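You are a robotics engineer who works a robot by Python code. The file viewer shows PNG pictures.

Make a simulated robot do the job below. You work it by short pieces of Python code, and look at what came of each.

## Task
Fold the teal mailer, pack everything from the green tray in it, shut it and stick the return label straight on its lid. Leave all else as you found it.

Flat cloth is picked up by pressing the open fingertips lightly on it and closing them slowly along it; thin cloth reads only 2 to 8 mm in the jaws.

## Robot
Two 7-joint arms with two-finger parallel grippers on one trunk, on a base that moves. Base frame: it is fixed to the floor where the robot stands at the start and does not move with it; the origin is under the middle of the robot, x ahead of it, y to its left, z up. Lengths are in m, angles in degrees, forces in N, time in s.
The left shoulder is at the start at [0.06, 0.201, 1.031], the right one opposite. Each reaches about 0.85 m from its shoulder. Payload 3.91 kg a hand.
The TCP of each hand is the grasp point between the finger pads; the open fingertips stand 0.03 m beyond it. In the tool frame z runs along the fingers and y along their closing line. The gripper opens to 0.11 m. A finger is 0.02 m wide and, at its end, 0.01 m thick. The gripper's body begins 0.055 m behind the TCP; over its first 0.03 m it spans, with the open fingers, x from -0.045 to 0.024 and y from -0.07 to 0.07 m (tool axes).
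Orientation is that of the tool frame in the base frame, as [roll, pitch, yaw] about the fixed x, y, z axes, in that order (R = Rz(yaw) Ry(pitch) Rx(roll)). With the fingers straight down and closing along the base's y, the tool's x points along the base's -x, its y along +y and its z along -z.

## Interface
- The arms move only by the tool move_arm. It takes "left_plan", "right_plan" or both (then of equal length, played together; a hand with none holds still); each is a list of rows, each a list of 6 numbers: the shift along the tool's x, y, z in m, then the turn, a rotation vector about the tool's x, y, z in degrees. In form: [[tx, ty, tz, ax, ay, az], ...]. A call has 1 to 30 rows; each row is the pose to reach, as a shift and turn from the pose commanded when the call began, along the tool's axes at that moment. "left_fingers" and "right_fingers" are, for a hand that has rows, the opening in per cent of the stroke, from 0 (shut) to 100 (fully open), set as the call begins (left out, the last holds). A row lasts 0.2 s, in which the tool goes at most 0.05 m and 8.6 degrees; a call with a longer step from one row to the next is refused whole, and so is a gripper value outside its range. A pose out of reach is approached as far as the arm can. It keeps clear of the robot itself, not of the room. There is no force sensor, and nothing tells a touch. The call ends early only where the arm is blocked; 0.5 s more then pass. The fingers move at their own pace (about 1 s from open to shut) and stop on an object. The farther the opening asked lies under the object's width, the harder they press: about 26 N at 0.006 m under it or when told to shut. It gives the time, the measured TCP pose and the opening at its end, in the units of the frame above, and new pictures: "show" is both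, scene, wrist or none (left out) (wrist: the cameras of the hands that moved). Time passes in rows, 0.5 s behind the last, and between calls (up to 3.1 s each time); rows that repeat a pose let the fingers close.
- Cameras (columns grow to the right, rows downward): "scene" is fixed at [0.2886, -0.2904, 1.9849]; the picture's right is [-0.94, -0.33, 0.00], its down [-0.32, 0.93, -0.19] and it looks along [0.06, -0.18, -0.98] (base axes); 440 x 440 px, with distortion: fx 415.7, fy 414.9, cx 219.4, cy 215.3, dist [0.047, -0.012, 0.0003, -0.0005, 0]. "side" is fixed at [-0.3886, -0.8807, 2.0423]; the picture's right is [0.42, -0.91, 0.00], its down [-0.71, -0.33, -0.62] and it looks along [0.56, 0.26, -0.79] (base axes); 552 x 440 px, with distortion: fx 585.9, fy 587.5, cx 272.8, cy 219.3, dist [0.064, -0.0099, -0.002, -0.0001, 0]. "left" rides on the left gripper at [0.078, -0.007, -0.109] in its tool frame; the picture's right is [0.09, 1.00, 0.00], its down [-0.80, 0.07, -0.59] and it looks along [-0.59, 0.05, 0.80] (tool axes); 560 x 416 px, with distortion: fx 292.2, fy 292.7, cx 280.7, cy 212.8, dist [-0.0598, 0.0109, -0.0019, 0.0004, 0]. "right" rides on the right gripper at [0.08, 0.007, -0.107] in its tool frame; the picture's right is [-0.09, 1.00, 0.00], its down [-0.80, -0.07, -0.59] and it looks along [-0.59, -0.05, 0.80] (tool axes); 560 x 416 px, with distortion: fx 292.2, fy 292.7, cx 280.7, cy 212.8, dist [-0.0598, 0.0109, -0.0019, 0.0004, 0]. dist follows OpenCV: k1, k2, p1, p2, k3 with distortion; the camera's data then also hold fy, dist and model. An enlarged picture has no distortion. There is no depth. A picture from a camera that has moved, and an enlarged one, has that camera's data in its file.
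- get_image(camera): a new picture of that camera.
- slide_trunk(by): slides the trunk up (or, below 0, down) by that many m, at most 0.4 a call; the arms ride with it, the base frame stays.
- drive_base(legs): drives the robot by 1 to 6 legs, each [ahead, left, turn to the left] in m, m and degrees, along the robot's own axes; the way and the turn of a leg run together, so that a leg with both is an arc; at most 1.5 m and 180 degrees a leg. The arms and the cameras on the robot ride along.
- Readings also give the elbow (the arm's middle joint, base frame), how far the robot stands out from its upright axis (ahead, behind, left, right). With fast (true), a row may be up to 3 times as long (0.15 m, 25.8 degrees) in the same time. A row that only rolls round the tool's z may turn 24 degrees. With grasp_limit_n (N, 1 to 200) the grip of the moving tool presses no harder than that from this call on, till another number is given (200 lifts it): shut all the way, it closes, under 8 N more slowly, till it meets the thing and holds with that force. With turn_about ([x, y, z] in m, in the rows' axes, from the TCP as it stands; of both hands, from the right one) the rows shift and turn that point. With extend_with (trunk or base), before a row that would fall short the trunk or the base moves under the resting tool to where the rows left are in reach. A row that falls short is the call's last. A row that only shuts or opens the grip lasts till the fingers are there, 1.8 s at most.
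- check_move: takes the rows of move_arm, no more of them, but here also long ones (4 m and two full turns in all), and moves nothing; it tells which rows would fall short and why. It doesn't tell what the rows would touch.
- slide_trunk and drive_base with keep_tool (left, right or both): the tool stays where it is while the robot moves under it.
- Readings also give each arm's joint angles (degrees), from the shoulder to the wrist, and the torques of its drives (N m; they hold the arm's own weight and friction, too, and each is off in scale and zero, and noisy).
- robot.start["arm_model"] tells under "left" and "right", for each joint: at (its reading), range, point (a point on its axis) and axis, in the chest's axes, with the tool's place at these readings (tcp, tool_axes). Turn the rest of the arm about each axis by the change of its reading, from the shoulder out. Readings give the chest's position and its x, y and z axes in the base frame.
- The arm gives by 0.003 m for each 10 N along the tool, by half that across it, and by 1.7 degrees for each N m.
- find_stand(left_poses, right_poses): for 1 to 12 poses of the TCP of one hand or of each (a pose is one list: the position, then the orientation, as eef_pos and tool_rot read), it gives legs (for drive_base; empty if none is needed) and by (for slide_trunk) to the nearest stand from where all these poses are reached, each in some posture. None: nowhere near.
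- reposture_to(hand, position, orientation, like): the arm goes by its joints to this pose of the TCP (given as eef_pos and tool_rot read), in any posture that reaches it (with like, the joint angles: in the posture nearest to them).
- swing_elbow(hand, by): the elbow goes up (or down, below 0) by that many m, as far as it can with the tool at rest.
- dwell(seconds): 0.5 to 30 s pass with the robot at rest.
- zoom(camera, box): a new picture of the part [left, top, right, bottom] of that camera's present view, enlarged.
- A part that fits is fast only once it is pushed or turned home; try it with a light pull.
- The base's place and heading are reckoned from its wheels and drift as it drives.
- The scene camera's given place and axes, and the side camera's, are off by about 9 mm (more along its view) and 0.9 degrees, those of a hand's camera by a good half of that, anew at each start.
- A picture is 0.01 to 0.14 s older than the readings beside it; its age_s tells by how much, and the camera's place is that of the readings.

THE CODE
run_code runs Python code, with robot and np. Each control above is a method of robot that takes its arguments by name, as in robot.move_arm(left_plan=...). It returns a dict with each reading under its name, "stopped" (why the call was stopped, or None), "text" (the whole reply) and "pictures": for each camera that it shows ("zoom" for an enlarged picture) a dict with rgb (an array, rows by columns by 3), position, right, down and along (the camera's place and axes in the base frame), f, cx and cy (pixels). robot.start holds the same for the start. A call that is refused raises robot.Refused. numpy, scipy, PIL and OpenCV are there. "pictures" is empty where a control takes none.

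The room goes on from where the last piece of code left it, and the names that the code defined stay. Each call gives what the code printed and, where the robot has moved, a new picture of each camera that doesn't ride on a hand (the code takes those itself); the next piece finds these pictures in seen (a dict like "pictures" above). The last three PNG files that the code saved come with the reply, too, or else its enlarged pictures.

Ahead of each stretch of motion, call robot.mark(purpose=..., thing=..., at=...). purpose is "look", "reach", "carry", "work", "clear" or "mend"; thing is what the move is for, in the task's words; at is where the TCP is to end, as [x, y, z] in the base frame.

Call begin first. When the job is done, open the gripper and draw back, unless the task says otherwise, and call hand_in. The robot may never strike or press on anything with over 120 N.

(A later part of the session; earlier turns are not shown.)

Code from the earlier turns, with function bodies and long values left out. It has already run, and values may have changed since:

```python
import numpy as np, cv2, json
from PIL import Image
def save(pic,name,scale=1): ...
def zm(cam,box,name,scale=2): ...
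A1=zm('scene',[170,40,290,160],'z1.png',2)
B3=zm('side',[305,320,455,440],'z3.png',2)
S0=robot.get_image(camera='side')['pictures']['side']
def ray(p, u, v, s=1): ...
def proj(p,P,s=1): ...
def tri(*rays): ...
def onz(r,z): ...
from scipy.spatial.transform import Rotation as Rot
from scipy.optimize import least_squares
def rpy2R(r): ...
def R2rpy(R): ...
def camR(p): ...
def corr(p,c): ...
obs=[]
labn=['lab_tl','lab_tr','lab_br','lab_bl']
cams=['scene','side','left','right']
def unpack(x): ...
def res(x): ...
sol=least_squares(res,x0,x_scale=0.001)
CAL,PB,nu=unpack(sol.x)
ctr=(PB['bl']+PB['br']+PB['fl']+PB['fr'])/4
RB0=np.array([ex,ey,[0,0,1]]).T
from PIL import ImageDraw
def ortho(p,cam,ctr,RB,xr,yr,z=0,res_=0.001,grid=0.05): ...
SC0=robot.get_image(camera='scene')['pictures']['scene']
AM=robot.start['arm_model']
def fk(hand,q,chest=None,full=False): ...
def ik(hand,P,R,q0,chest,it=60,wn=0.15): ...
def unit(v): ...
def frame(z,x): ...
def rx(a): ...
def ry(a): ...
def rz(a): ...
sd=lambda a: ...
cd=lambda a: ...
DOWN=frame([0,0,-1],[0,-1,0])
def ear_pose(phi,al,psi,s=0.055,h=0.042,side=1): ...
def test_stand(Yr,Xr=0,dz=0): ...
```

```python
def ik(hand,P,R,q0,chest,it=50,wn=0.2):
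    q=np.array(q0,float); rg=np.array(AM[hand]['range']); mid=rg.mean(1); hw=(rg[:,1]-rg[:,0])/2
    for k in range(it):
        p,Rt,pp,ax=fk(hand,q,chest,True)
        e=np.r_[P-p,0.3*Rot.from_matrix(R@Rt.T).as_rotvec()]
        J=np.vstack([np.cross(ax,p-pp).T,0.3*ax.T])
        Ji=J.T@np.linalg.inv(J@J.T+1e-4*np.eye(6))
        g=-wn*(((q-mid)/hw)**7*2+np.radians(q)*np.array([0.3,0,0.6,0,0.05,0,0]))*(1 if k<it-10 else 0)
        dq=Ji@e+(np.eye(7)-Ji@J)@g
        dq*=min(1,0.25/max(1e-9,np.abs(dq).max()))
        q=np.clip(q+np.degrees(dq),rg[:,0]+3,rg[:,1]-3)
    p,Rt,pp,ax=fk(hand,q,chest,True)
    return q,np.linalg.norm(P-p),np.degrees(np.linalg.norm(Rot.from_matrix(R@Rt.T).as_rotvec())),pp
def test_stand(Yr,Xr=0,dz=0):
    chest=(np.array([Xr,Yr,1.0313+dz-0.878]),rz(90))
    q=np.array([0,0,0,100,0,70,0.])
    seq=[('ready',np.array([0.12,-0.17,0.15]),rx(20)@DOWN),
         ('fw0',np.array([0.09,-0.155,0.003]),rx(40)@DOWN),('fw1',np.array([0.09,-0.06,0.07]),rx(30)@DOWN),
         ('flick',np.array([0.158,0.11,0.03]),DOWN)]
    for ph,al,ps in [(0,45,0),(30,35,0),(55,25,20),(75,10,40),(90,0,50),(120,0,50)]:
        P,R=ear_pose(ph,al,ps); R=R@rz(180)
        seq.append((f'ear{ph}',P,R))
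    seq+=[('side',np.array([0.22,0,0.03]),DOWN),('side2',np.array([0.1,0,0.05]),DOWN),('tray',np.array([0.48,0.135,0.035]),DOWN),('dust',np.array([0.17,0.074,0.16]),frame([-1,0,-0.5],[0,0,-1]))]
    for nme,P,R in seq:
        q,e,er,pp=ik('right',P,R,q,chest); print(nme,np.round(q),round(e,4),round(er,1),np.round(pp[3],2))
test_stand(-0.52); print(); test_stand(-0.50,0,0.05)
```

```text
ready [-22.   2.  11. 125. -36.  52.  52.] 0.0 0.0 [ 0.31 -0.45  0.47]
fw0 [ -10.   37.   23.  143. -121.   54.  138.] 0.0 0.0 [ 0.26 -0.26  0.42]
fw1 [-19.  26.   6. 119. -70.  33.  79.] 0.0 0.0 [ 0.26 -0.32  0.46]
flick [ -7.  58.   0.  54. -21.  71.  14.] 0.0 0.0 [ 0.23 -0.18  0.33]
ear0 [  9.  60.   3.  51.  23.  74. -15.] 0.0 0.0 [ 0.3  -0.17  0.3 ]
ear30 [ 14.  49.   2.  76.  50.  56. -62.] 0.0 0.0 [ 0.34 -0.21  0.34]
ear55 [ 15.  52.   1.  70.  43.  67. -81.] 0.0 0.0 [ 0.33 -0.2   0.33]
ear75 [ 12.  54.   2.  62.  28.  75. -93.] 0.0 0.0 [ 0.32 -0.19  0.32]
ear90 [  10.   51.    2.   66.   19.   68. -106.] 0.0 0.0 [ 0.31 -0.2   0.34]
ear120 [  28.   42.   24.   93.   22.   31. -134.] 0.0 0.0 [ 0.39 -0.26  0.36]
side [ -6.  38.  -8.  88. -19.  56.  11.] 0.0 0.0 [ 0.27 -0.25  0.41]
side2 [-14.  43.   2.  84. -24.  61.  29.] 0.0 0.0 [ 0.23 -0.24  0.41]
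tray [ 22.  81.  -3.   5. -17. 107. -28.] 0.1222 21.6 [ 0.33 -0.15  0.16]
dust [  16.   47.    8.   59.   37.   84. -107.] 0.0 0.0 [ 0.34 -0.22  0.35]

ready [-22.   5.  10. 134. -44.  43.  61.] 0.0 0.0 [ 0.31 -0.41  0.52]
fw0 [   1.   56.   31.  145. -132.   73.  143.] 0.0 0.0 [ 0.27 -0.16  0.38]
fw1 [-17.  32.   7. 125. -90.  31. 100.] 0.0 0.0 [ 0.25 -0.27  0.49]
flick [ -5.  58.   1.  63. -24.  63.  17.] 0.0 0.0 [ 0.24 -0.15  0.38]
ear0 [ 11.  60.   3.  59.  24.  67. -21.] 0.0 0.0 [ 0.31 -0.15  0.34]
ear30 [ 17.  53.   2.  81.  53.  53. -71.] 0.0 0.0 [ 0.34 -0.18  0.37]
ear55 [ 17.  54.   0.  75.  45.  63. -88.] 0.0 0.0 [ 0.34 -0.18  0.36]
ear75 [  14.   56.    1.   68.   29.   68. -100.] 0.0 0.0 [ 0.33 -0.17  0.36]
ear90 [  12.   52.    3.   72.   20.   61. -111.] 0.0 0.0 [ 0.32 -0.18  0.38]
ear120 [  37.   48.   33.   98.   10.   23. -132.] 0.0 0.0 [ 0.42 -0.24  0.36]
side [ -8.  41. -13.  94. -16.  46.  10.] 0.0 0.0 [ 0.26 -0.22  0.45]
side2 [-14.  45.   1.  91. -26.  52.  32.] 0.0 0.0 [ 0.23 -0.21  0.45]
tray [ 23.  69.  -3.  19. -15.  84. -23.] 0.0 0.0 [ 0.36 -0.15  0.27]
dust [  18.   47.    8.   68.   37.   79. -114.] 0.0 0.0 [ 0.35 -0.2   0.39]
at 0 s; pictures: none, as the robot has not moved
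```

```python
from scipy.spatial.transform import Slerp
ST=dict(robot.start)
CMD={h:(np.array(ST[h+'_eef_pos']),rpy2R(ST[h+'_tool_rot'])) for h in('left','right')}
LOG=[]
def meas(h,st=None):
    st=st or ST; return np.array(st[h+'_eef_pos']),rpy2R(st[h+'_tool_rot'])
def ang(Ra,Rb): return np.degrees(np.linalg.norm(Rot.from_matrix(Ra.T@Rb).as_rotvec()))
def seglen(W):
    return np.array([max(np.linalg.norm(b[0]-a[0])/0.042,ang(a[1],b[1])/7.5,1e-6)/(b[2] if len(b)>2 else 1) for a,b in zip(W[:-1],W[1:])])
def sample(W,n,ramp=1.5,keys=None):
    L=seglen(W) if keys is None else np.diff(keys); c=np.r_[0,np.cumsum(L)]; S=c[-1]
    r=min(ramp,n/2); t=np.arange(1,n+1.0)
    s=np.where(t<r,t*t/(2*r),np.where(t>n-r,(n-r)-(n-t)**2/(2*r),t-r/2))/(n-r)*S
    s=np.clip(s,0,S); Ps=np.array([w[0] for w in W])
    P=np.stack([np.interp(s,c,Ps[:,i]) for i in range(3)],1)
    Rs=Slerp(c,Rot.from_matrix([w[1] for w in W]))(s).as_matrix()
    return list(zip(P,Rs))
def torows(h,poses):
    P0,R0=CMD[h]
    return [[float(v) for v in np.r_[R0.T@(P-P0),np.degrees(Rot.from_matrix(R0.T@R).as_rotvec())]] for P,R in poses]
def build(left=None,right=None,n=None,hold=0,sync=False):
    W={h:[CMD[h]]+list(w) for h,w in(('left',left),('right',right)) if w is not None}
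    keys=None
    if sync:
        keys=np.r_[0,np.cumsum(np.max([seglen(w) for w in W.values()],0))]; S=keys[-1]
    else: S=max(seglen(w).sum() for w in W.values())
    n=n or max(2,int(np.ceil(S+1.5)))
    out={h:sample(w,n,keys=keys) for h,w in W.items()}
    return {h:p+[p[-1]]*hold for h,p in out.items()}
def report(r,hands=('left','right')):
    print('t',r['time_s'],'stopped',r['stopped'])
    for h in hands:
        P,R=meas(h,r); Pc,Rc=CMD[h]
        print(h,'B',np.round(1000*toB(P),1),'meas-cmd mm',np.round(1000*BF[1].T@(P-Pc),1),'deg',np.round(np.degrees(BF[1].T@Rot.from_matrix(R@Rc.T).as_rotvec()),2),'w',r[h+'_grip_width'],'q',r[h+'_joint angles'],'tau',r[h+'_joint torques'])
    print('chest',r['chest position'])
def play(pl,lf=None,rf=None,quiet=False,**kw):
    global ST
    n=len(next(iter(pl.values())))
    chunks=[(i,min(n,i+30)) for i in range(0,n,30)]
    for a,b in chunks:
        args=dict(kw)
        for h,p in pl.items(): args[h+'_plan']=torows(h,p[a:b])
        if lf is not None: args['left_fingers']=float(lf)
        if rf is not None: args['right_fingers']=float(rf)
        r=robot.move_arm(**args); ST=r
        for h,p in pl.items(): CMD[h]=p[b-1]
        LOG.append((r['time_s'],{h:CMD[h] for h in CMD},{k:v for k,v in r.items() if k!='pictures'}))
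        if r['stopped']: print('STOPPED',r['text']); break
    if not quiet: report(r)
    return r
def go(left=None,right=None,lf=None,rf=None,n=None,hold=0,sync=False,**kw):
    return play(build(left,right,n,hold,sync),lf,rf,**kw)
def check(pl,step=1):
    args={}
    for h,p in pl.items():
        idx=sorted(set(np.linspace(0,len(p)-1,min(30,len(p))).round().astype(int)))
        args[h+'_plan']=torows(h,[p[i] for i in idx])
    r=robot.check_move(**args); print(r['text']); return r
BF=[ctr.copy(),RB0.copy()]      # blank frame in the base frame
def toW(P): return BF[0]+BF[1]@np.array(P,float)
def toB(P): return BF[1].T@(np.array(P,float)-BF[0])
def W(P,R,v=1): return (toW(P),BF[1]@R,v)
def mark(purpose,thing,P): robot.mark(purpose=purpose,thing=thing,at=[float(x) for x in P])
YR=-0.53
def rob(P,R):  # pose in the blank frame after the drive -> base frame now
    Rr=rz(-90); return (np.array([0.0009,0.0043,ctr[2]])+Rr@(np.array(P)-[0,YR,0]),Rr@R)
Lr=rob([-0.07,-0.03,0.18],DOWN); Rr_=rob([0.13,-0.15,0.18],rx(15)@DOWN)
print(Lr,Rr_)
pl=build([Lr],[Rr_]); print(len(pl['left'])); r=check(pl); print(r.keys())
```

```text
(array([0.5009, 0.0743, 1.058 ]), array([[-1., -0.,  0.],
       [-0.,  1.,  0.],
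       [ 0.,  0., -1.]])) (array([ 0.3809, -0.1257,  1.058 ]), array([[-0.9659, -0.    ,  0.2588],
       [-0.    ,  1.    ,  0.    ],
       [-0.2588,  0.    , -0.9659]]))
14
every row is in reach
dict_keys(['stopped', 'text', 'every row is in reach', 'pictures'])
at 0 s; pictures: scene, side
```

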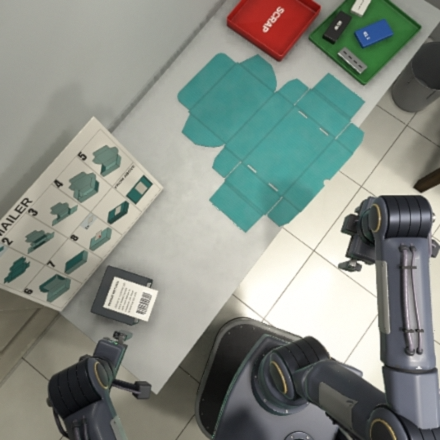

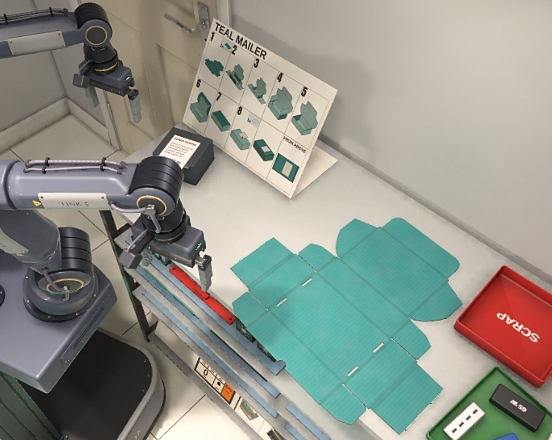

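```python
mark('reach','teal mailer',Rr_[0])
r=play(pl,lf=64,rf=0,show='wrist')
print(r['text'])
L1=r['pictures']['left']; R1=r['pictures']['right']; ST1=dict(r)
save(L1,'z1.png',2); save(R1,'z2.png',2)
```

```text
t 4.0 stopped None
left B [-847.2  -70.4  180.3] meas-cmd mm [-0.6 -2.   0.3] deg [-0.09 -0.04 -0.  ] w 0.0701 q [-30.7, 34.0, -10.0, 76.2, -13.3, 78.2, 25.6] tau [-4.2, -12.63, 1.43, -6.19, -0.05, 0.0, -0.22]
right B [-616.5 -103.7  180.4] meas-cmd mm [-0.9 -2.3  0.4] deg [-0.24 -0.21 -0.03] w 0.0002 q [80.9, -33.1, 87.5, 113.3, 13.6, 56.1, 0.9] tau [-1.03, 2.65, -0.63, -6.34, 0.04, -0.37, -0.01]
chest [0.0026, -0.0001, 1.0303]
time_s: 4.0
left_eef_pos: [0.4993, 0.0756, 1.0583]
left_tool_rot: [-180.0, -0.1, -180.0]
left_grip_width: 0.0701
left_joint angles: [-30.7, 34.0, -10.0, 76.2, -13.3, 78.2, 25.6]
left_joint torques: [-4.2, -12.63, 1.43, -6.19, -0.05, 0.0, -0.22]
left_elbow: [0.2223, 0.2068, 1.327]
right_eef_pos: [0.3791, -0.124, 1.0584]
right_tool_rot: [-179.9, 14.7, 180.0]
right_grip_width: 0.0002
right_joint angles: [80.9, -33.1, 87.5, 113.3, 13.6, 56.1, 0.9]
right_joint torques: [-1.03, 2.65, -0.63, -6.34, 0.04, -0.37, -0.01]
right_elbow: [0.0346, -0.1275, 1.3593]
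left joints allow a turn about the tool's z of: [220.0, -190.0]
right joints allow a turn about the tool's z of: [30.0, -200.0]
trunk travel left (down, up): [-0.475, 0.115]
robot x, y, heading: [0.0009, 0.0043, 0.1]
stands out: [0.55, 0.287, 0.297, 0.287]
chest position: [0.0026, -0.0001, 1.0303]
chest axes: [[1.0, 0.0, -0.0014], [0.0, 1.0, -0.0001], [0.0014, 0.0001, 1.0]]
at 4 s; pictures: scene, side, z1.png, z2.png
```

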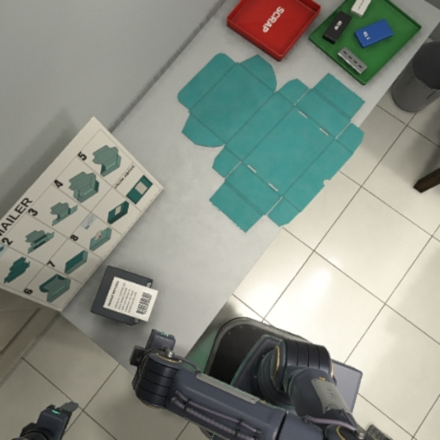

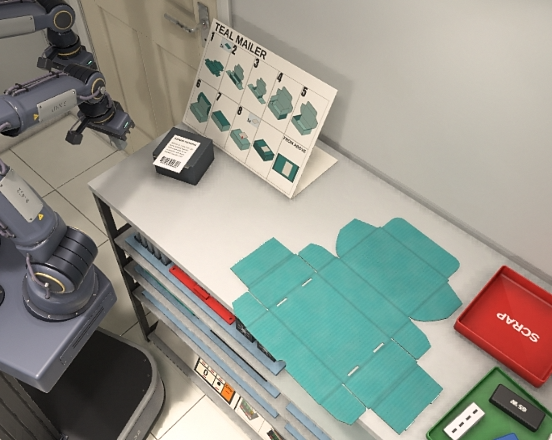

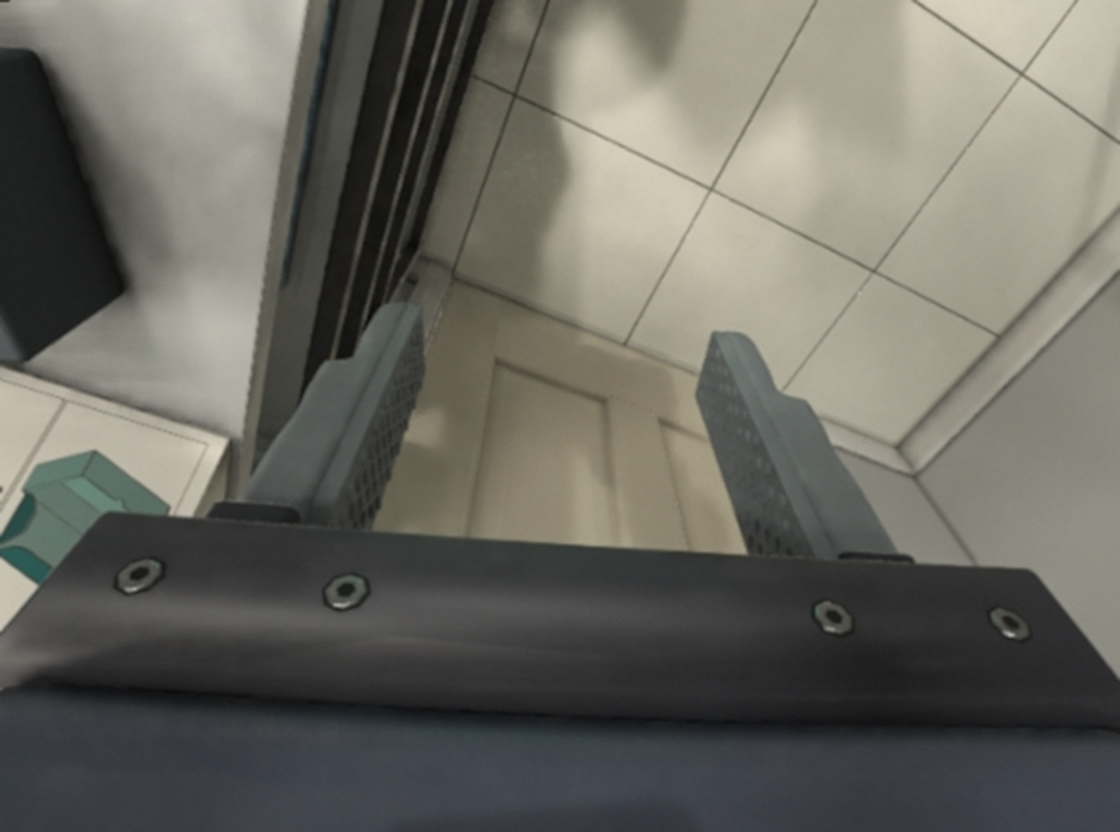

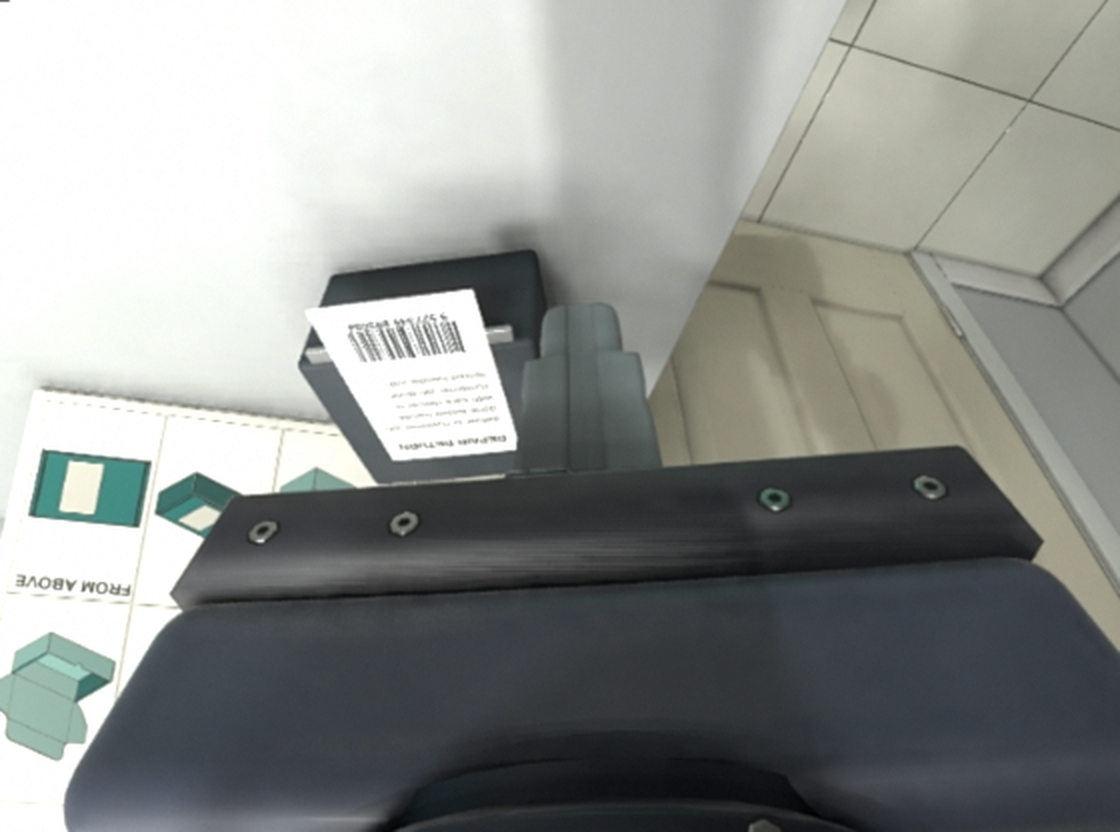

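```python
F1=zm('right',[135,115,335,250],'z1.png',2)
F2=zm('right',[0,205,100,285],'z2.png',2)
F3=zm('side',[140,115,230,195],'z3.png',2)
```

```text
at 4 s; pictures: z1.png, z2.png, z3.png
```

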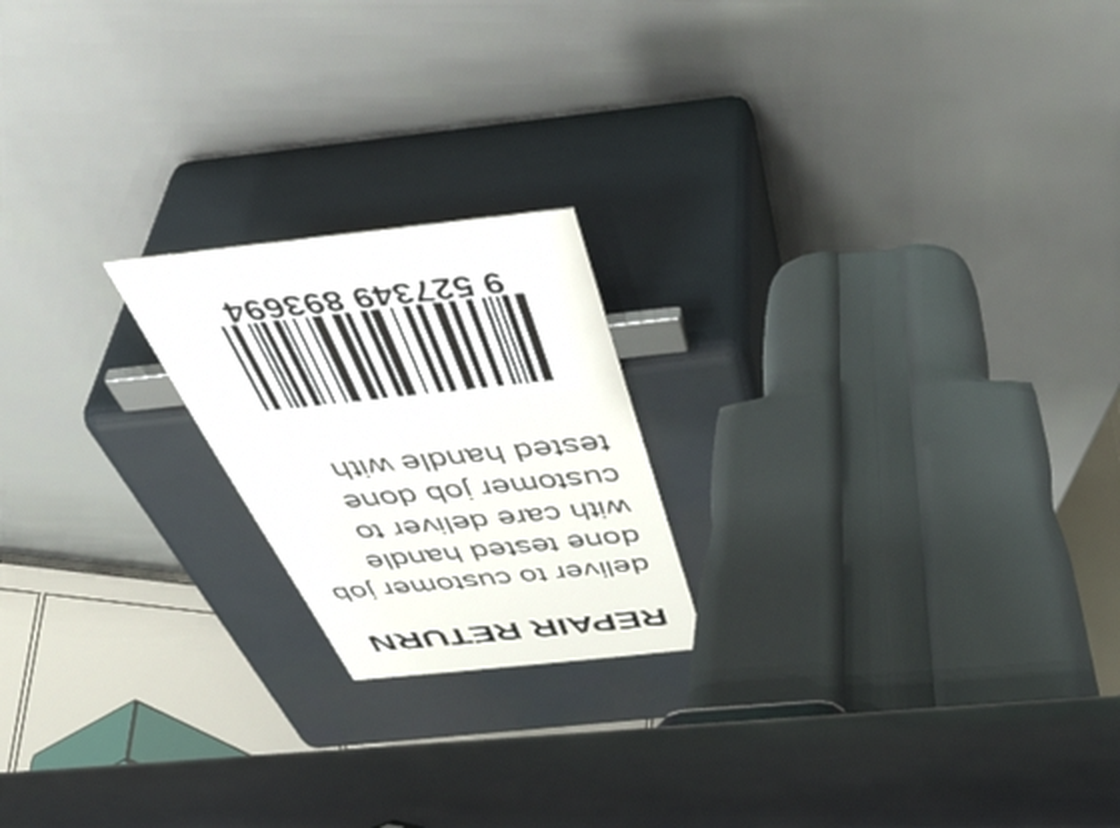

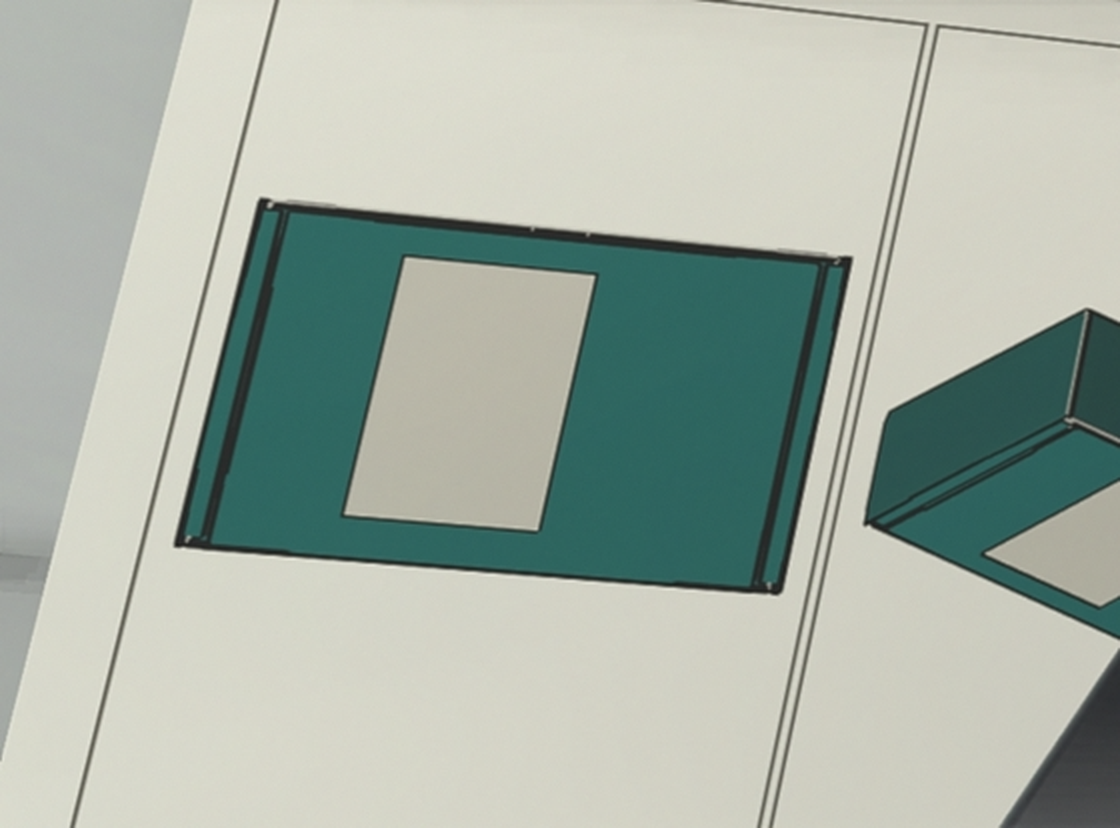

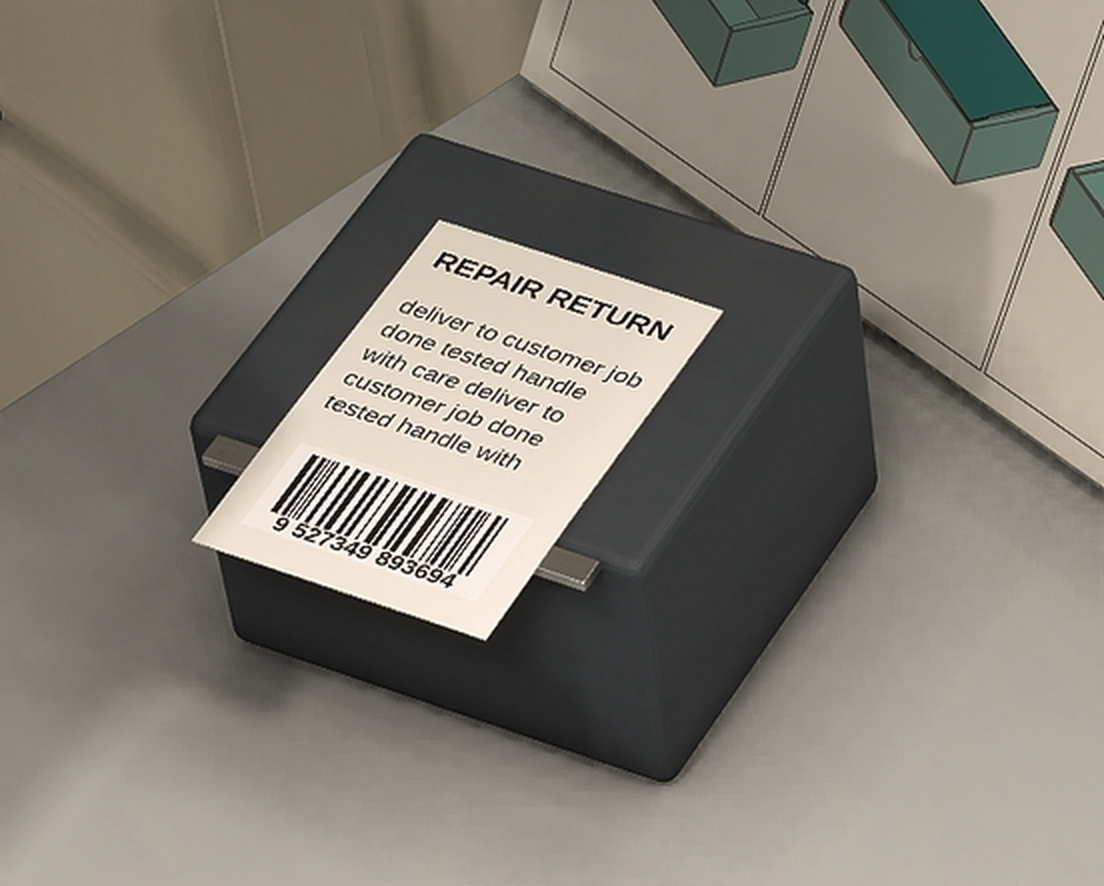

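```python
for c,k,p,u,v in [('right','lab_br',F1,103,262),('right','lab_bl',F1,574,207),('right','lab_tr',F1,354,680),
                  ('side','lab_tl',F3,440,221),('side','lab_tr',F3,722,311),('side','lab_br',F3,486,640),('side','lab_bl',F3,192,542)]:
    obs.append((c,p,u,v,2,k,2.5 if c=='right' else 1.5))
sol=least_squares(res,sol.x,x_scale=0.001); CAL,PB,nu=unpack(sol.x)
print('cost',sol.cost,len(sol.fun),nu)
for c in cams: print(c,CAL[c][:3],np.degrees(CAL[c][3:]))
ctr=(PB['bl']+PB['br']+PB['fl']+PB['fr'])/4
ex=unit(PB['Rin_back']+PB['Rin_front']-PB['Lin_back']-PB['Lin_front']); ey=np.cross([0,0,1],ex); RB0=np.array([ex,ey,[0,0,1]]).T
BF[:]=[ctr.copy(),RB0.copy()]; print(ctr,[ (k,PB[k]) for k in labn])
H=cv2.getPerspectiveTransform(np.float32([[259,198],[852,258],[781,594],[175,546]]),np.float32([[117.7,-76],[-117.7,-76],[-117.7,76],[117.7,76]]))
print('label on card',cv2.perspectiveTransform(np.float32([[[404,255],[598,274],[539,532],[343,516]]]),H))
def twist(p0,h0,p1,h1):
    th=np.radians(h1-h0); d=rz(-h0)[:2,:2]@(np.array(p1)[:2]-np.array(p0)[:2])
    V=np.eye(2) if abs(th)<1e-6 else np.array([[np.sin(th),-(1-np.cos(th))],[1-np.cos(th),np.sin(th)]])/th
    v=np.linalg.solve(V,d); return [float(v[0]),float(v[1]),float(h1-h0)]
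hd=float(np.degrees(np.arctan2(ey[1],ey[0])))
x,y,h=ST['robot x, y, heading']
pm=toW([-0.38,-0.535,0]); pt=toW([0,YR,0])
legs=[twist([x,y],h,pm,hd),twist(pm,hd,pt,hd)]; print(legs)
mark('reach','teal mailer',toW([0.13,-0.15,0.18]))
r=robot.drive_base(legs=legs); ST=r; print(r['text'])
```

```text
cost 44.88297383074018 213 (np.float64(0.000185180683750596), np.float64(0.0005095296520160308), np.float64(-0.04092495126371425))
scene [ 0.0093  0.0047 -0.0127] [ 0.1597 -0.2989 -0.2157]
side [0.0011 0.0017 0.0121] [ 0.1967  0.1966 -0.1272]
left [-0.0013 -0.0008  0.0115] [ 0.3397  0.0621 -0.2487]
right [-0.0037  0.0067 -0.008 ] [-0.004  -0.589   0.3774]
[ 0.2343 -0.7322  0.8787] [('lab_tl', array([ 0.5412, -0.1681,  0.9521])), ('lab_tr', array([ 0.5432, -0.2442,  0.9521])), ('lab_br', array([ 0.4285, -0.2476,  0.9521])), ('lab_bl', array([ 0.4265, -0.1711,  0.9521]))]
label on card [[[ 57.9903 -57.5008]
  [-18.3493 -57.5519]
  [-17.8551  57.5135]
  [ 58.0095  57.5366]]]
[[-0.07461110104915661, -0.198126684215091, -23.000029186531634], [0.0049999999999999715, -0.37999999999999984, 0.0]]
time_s: 8.0
left_eef_pos: [0.2333, -0.6554, 1.0566]
left_tool_rot: [179.9, -0.1, 156.9]
left_grip_width: 0.0701
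left_joint angles: [-30.7, 34.1, -10.0, 76.1, -13.3, 78.3, 25.6]
left_joint torques: [-4.35, -13.24, 1.41, -5.79, -0.05, -0.08, -0.2]
left_elbow: [0.0313, -0.4265, 1.3274]
right_eef_pos: [0.0452, -0.793, 1.0599]
right_tool_rot: [-179.9, 14.8, 156.9]
right_grip_width: 0.0002
right_joint angles: [81.1, -33.1, 87.6, 113.2, 13.5, 56.1, 0.9]
right_joint torques: [-2.11, 2.73, -1.08, -6.01, 0.0, -0.29, 0.04]
right_elbow: [-0.2781, -0.6595, 1.361]
trunk travel left (down, up): [-0.475, 0.115]
robot x, y, heading: [-0.2571, -0.5251, -23.1]
stands out: [0.55, 0.287, 0.297, 0.287]
chest position: [-0.2547, -0.5305, 1.0305]
chest axes: [[0.9206, -0.3904, -0.0016], [0.3904, 0.9206, 0.0001], [0.0014, -0.0007, 1.0]]
at 8 s; pictures: scene, side
```

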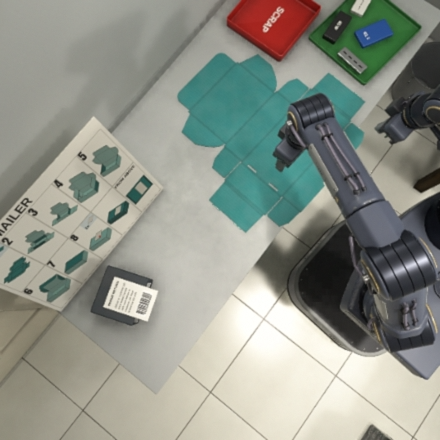

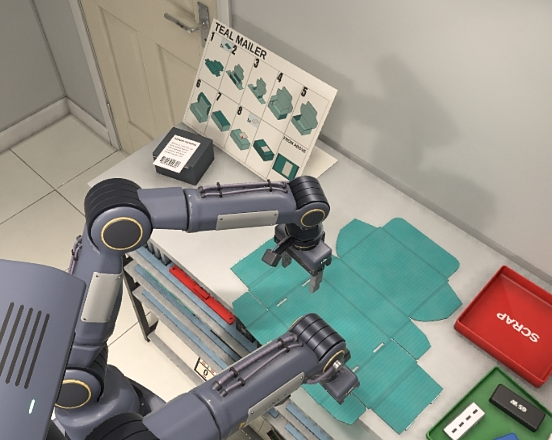

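```python
Rd=rz(-23.03); td=np.array([-0.2562,-0.5298,0])
for h in CMD:
    P,R=CMD[h]; Pm1,Rm1=meas(h,ST1); Pn=Rd@(0.5*(P+Pm1))+td; Rn=Rd@R
    Pm,Rm=meas(h); print(h,(Pm-Pn)*1000,np.degrees(Rot.from_matrix(Rm@Rn.T).as_rotvec()))
    CMD[h]=((2*Pn+Pm)/3,Rn)
L2=robot.get_image(camera='left')['pictures']['left']; R2=robot.get_image(camera='right')['pictures']['right']
def overlay(p,cam,segs,name,s=2,col=(255,0,0),im=None):
    q=corr(p,CAL[cam]); 
    if im is None:
        im=Image.fromarray(np.asarray(p['rgb']).astype(np.uint8)); im=im.resize((im.width*s,im.height*s),Image.LANCZOS)
    d=ImageDraw.Draw(im)
    for poly in segs:
        poly=np.array(poly); Pp=np.vstack([a+(b-a)*np.linspace(0,1,8)[:,None] for a,b in zip(poly[:-1],poly[1:])])
        c=(Pp-q['position'])@camR(q); ok=(c[:,2]>0.02)&(np.hypot(c[:,0],c[:,1])<1.6*c[:,2])
        uv=proj(q,Pp,s)
        for i in range(len(uv)-1):
            if ok[i] and ok[i+1]: d.line([*uv[i],*uv[i+1]],fill=col)
    if name: im.save(name)
    return im
save(L2,'z1.png',2); save(R2,'z2.png',2)
```

```text
left [-0.0635  1.0692 -1.5711] [ 0.1312  0.0528 -0.0701]
right [0.5289 0.3604 1.6789] [-0.0106  0.2219 -0.0957]
at 8 s; pictures: z1.png, z2.png
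```

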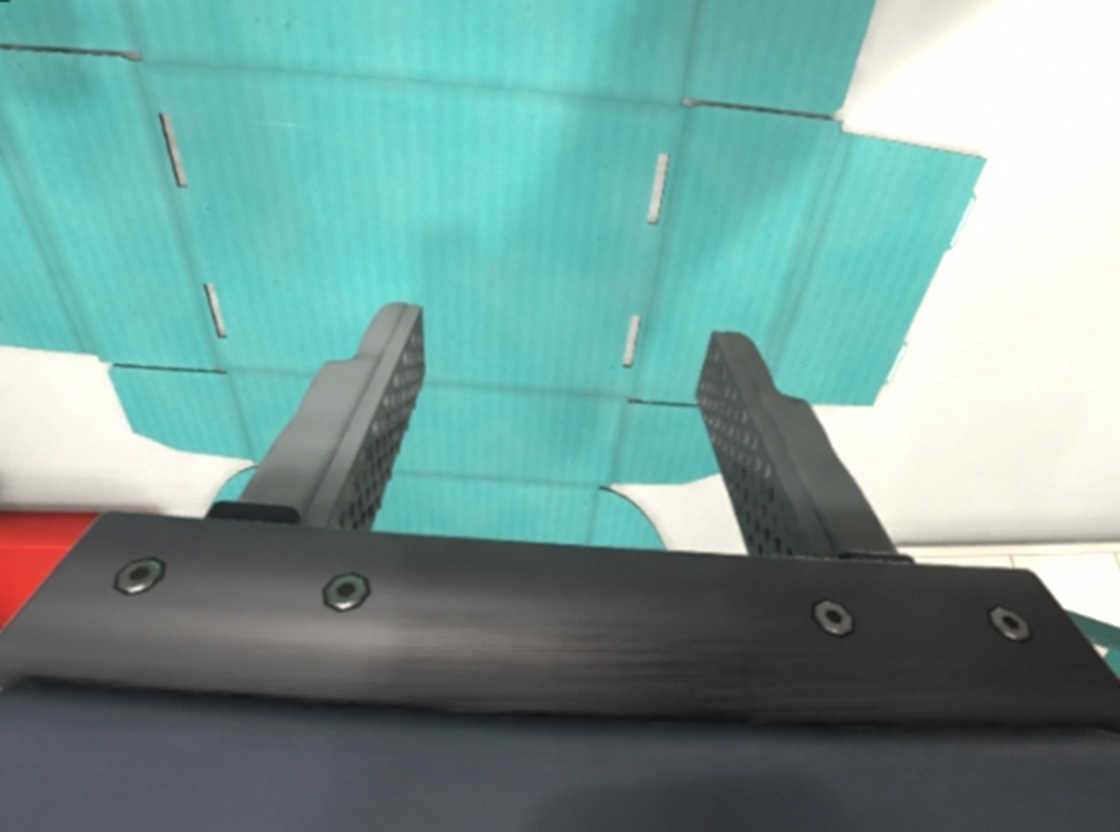

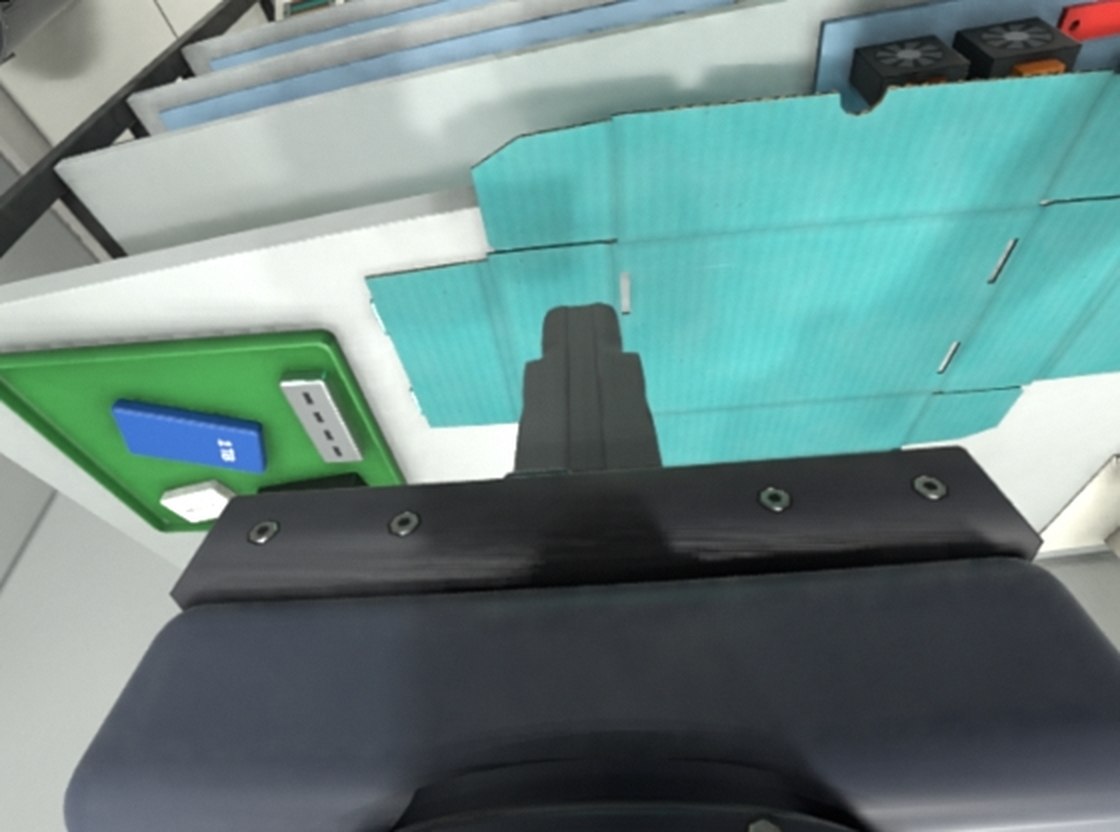

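```python
G1=zm('right',[170,30,340,225],'z1.png',2)
G2=zm('right',[390,20,560,230],'z2.png',2)
G3=zm('left',[290,30,510,260],'z3.png',2)
```

```text
at 8 s; pictures: z1.png, z2.png, z3.png
```

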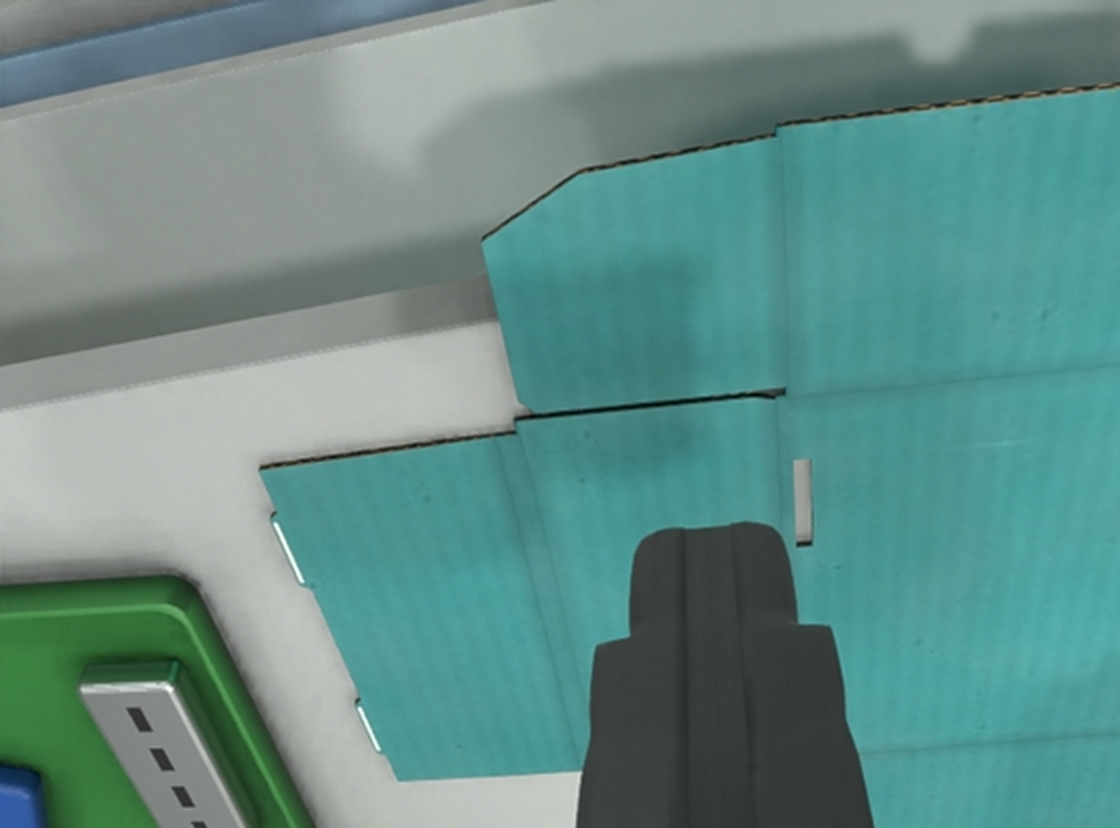

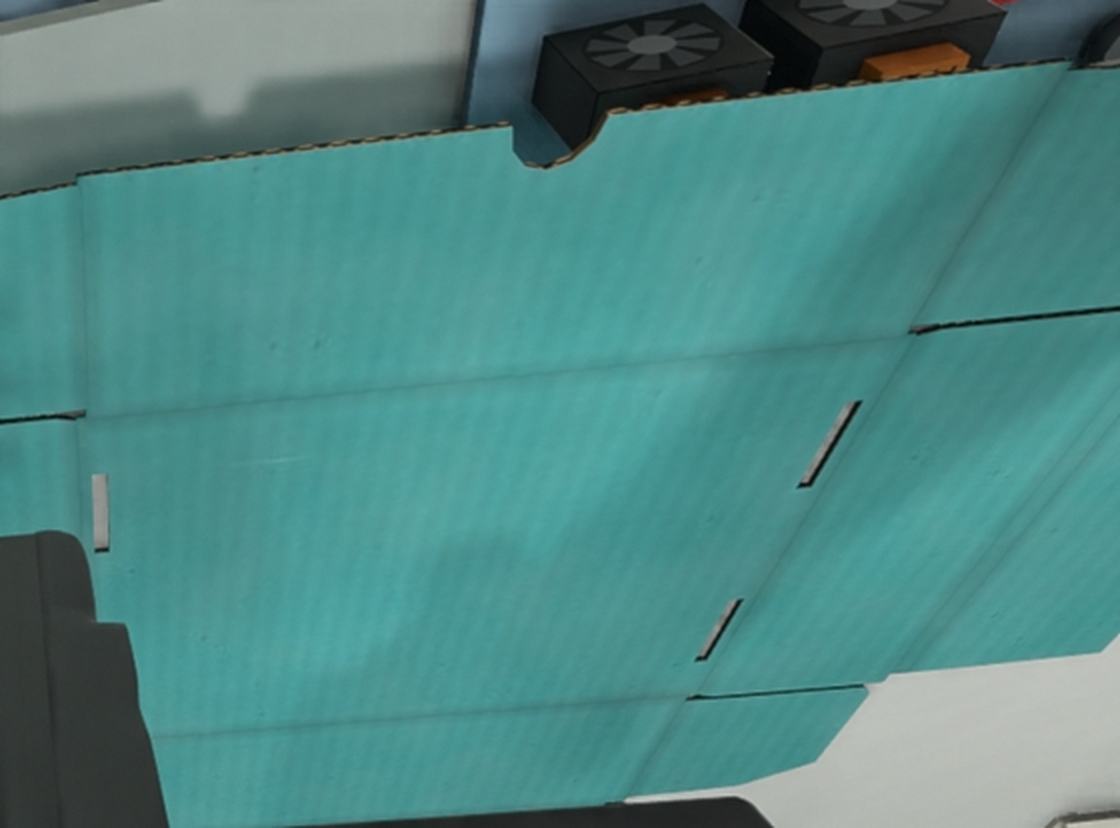

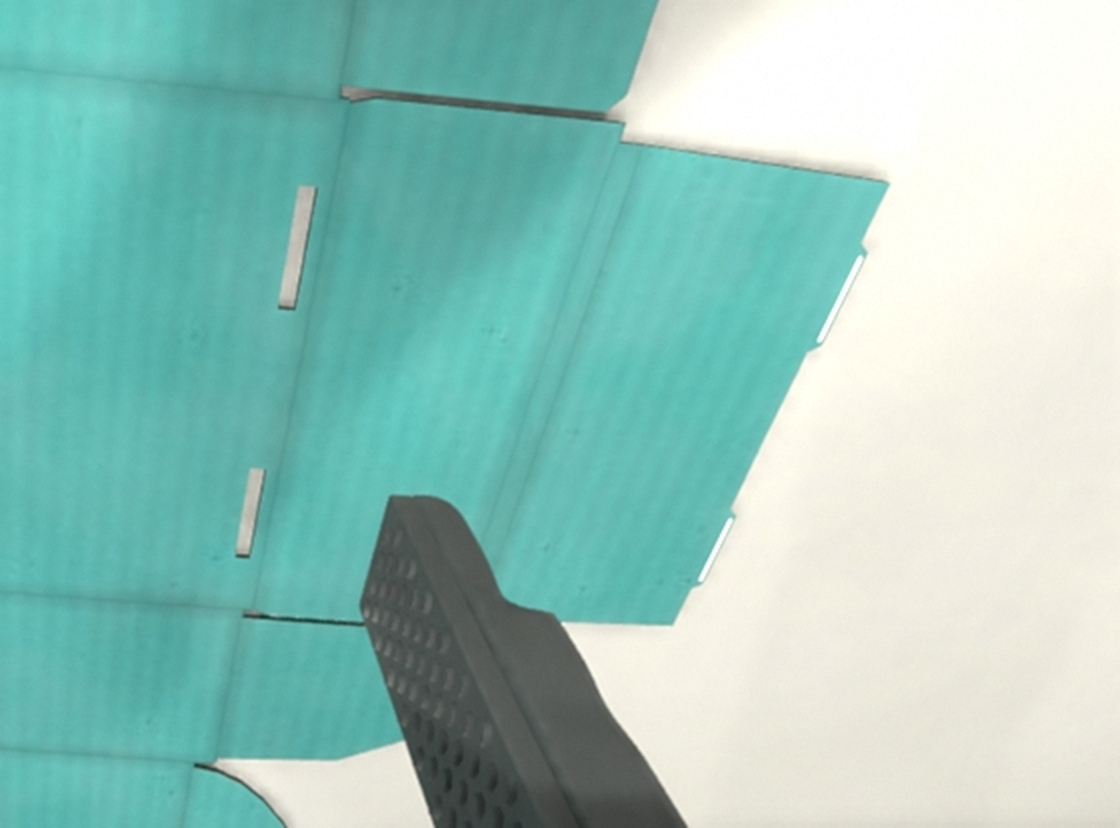

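```python
G4=zm('left',[20,10,200,240],'z1.png',2)
G5=zm('right',[270,35,350,95],'z2.png',2)
G6=zm('right',[0,150,220,280],'z3.png',2)
print(G5['f'])
```

```text
1926.4
at 8 s; pictures: z1.png, z2.png, z3.png
```

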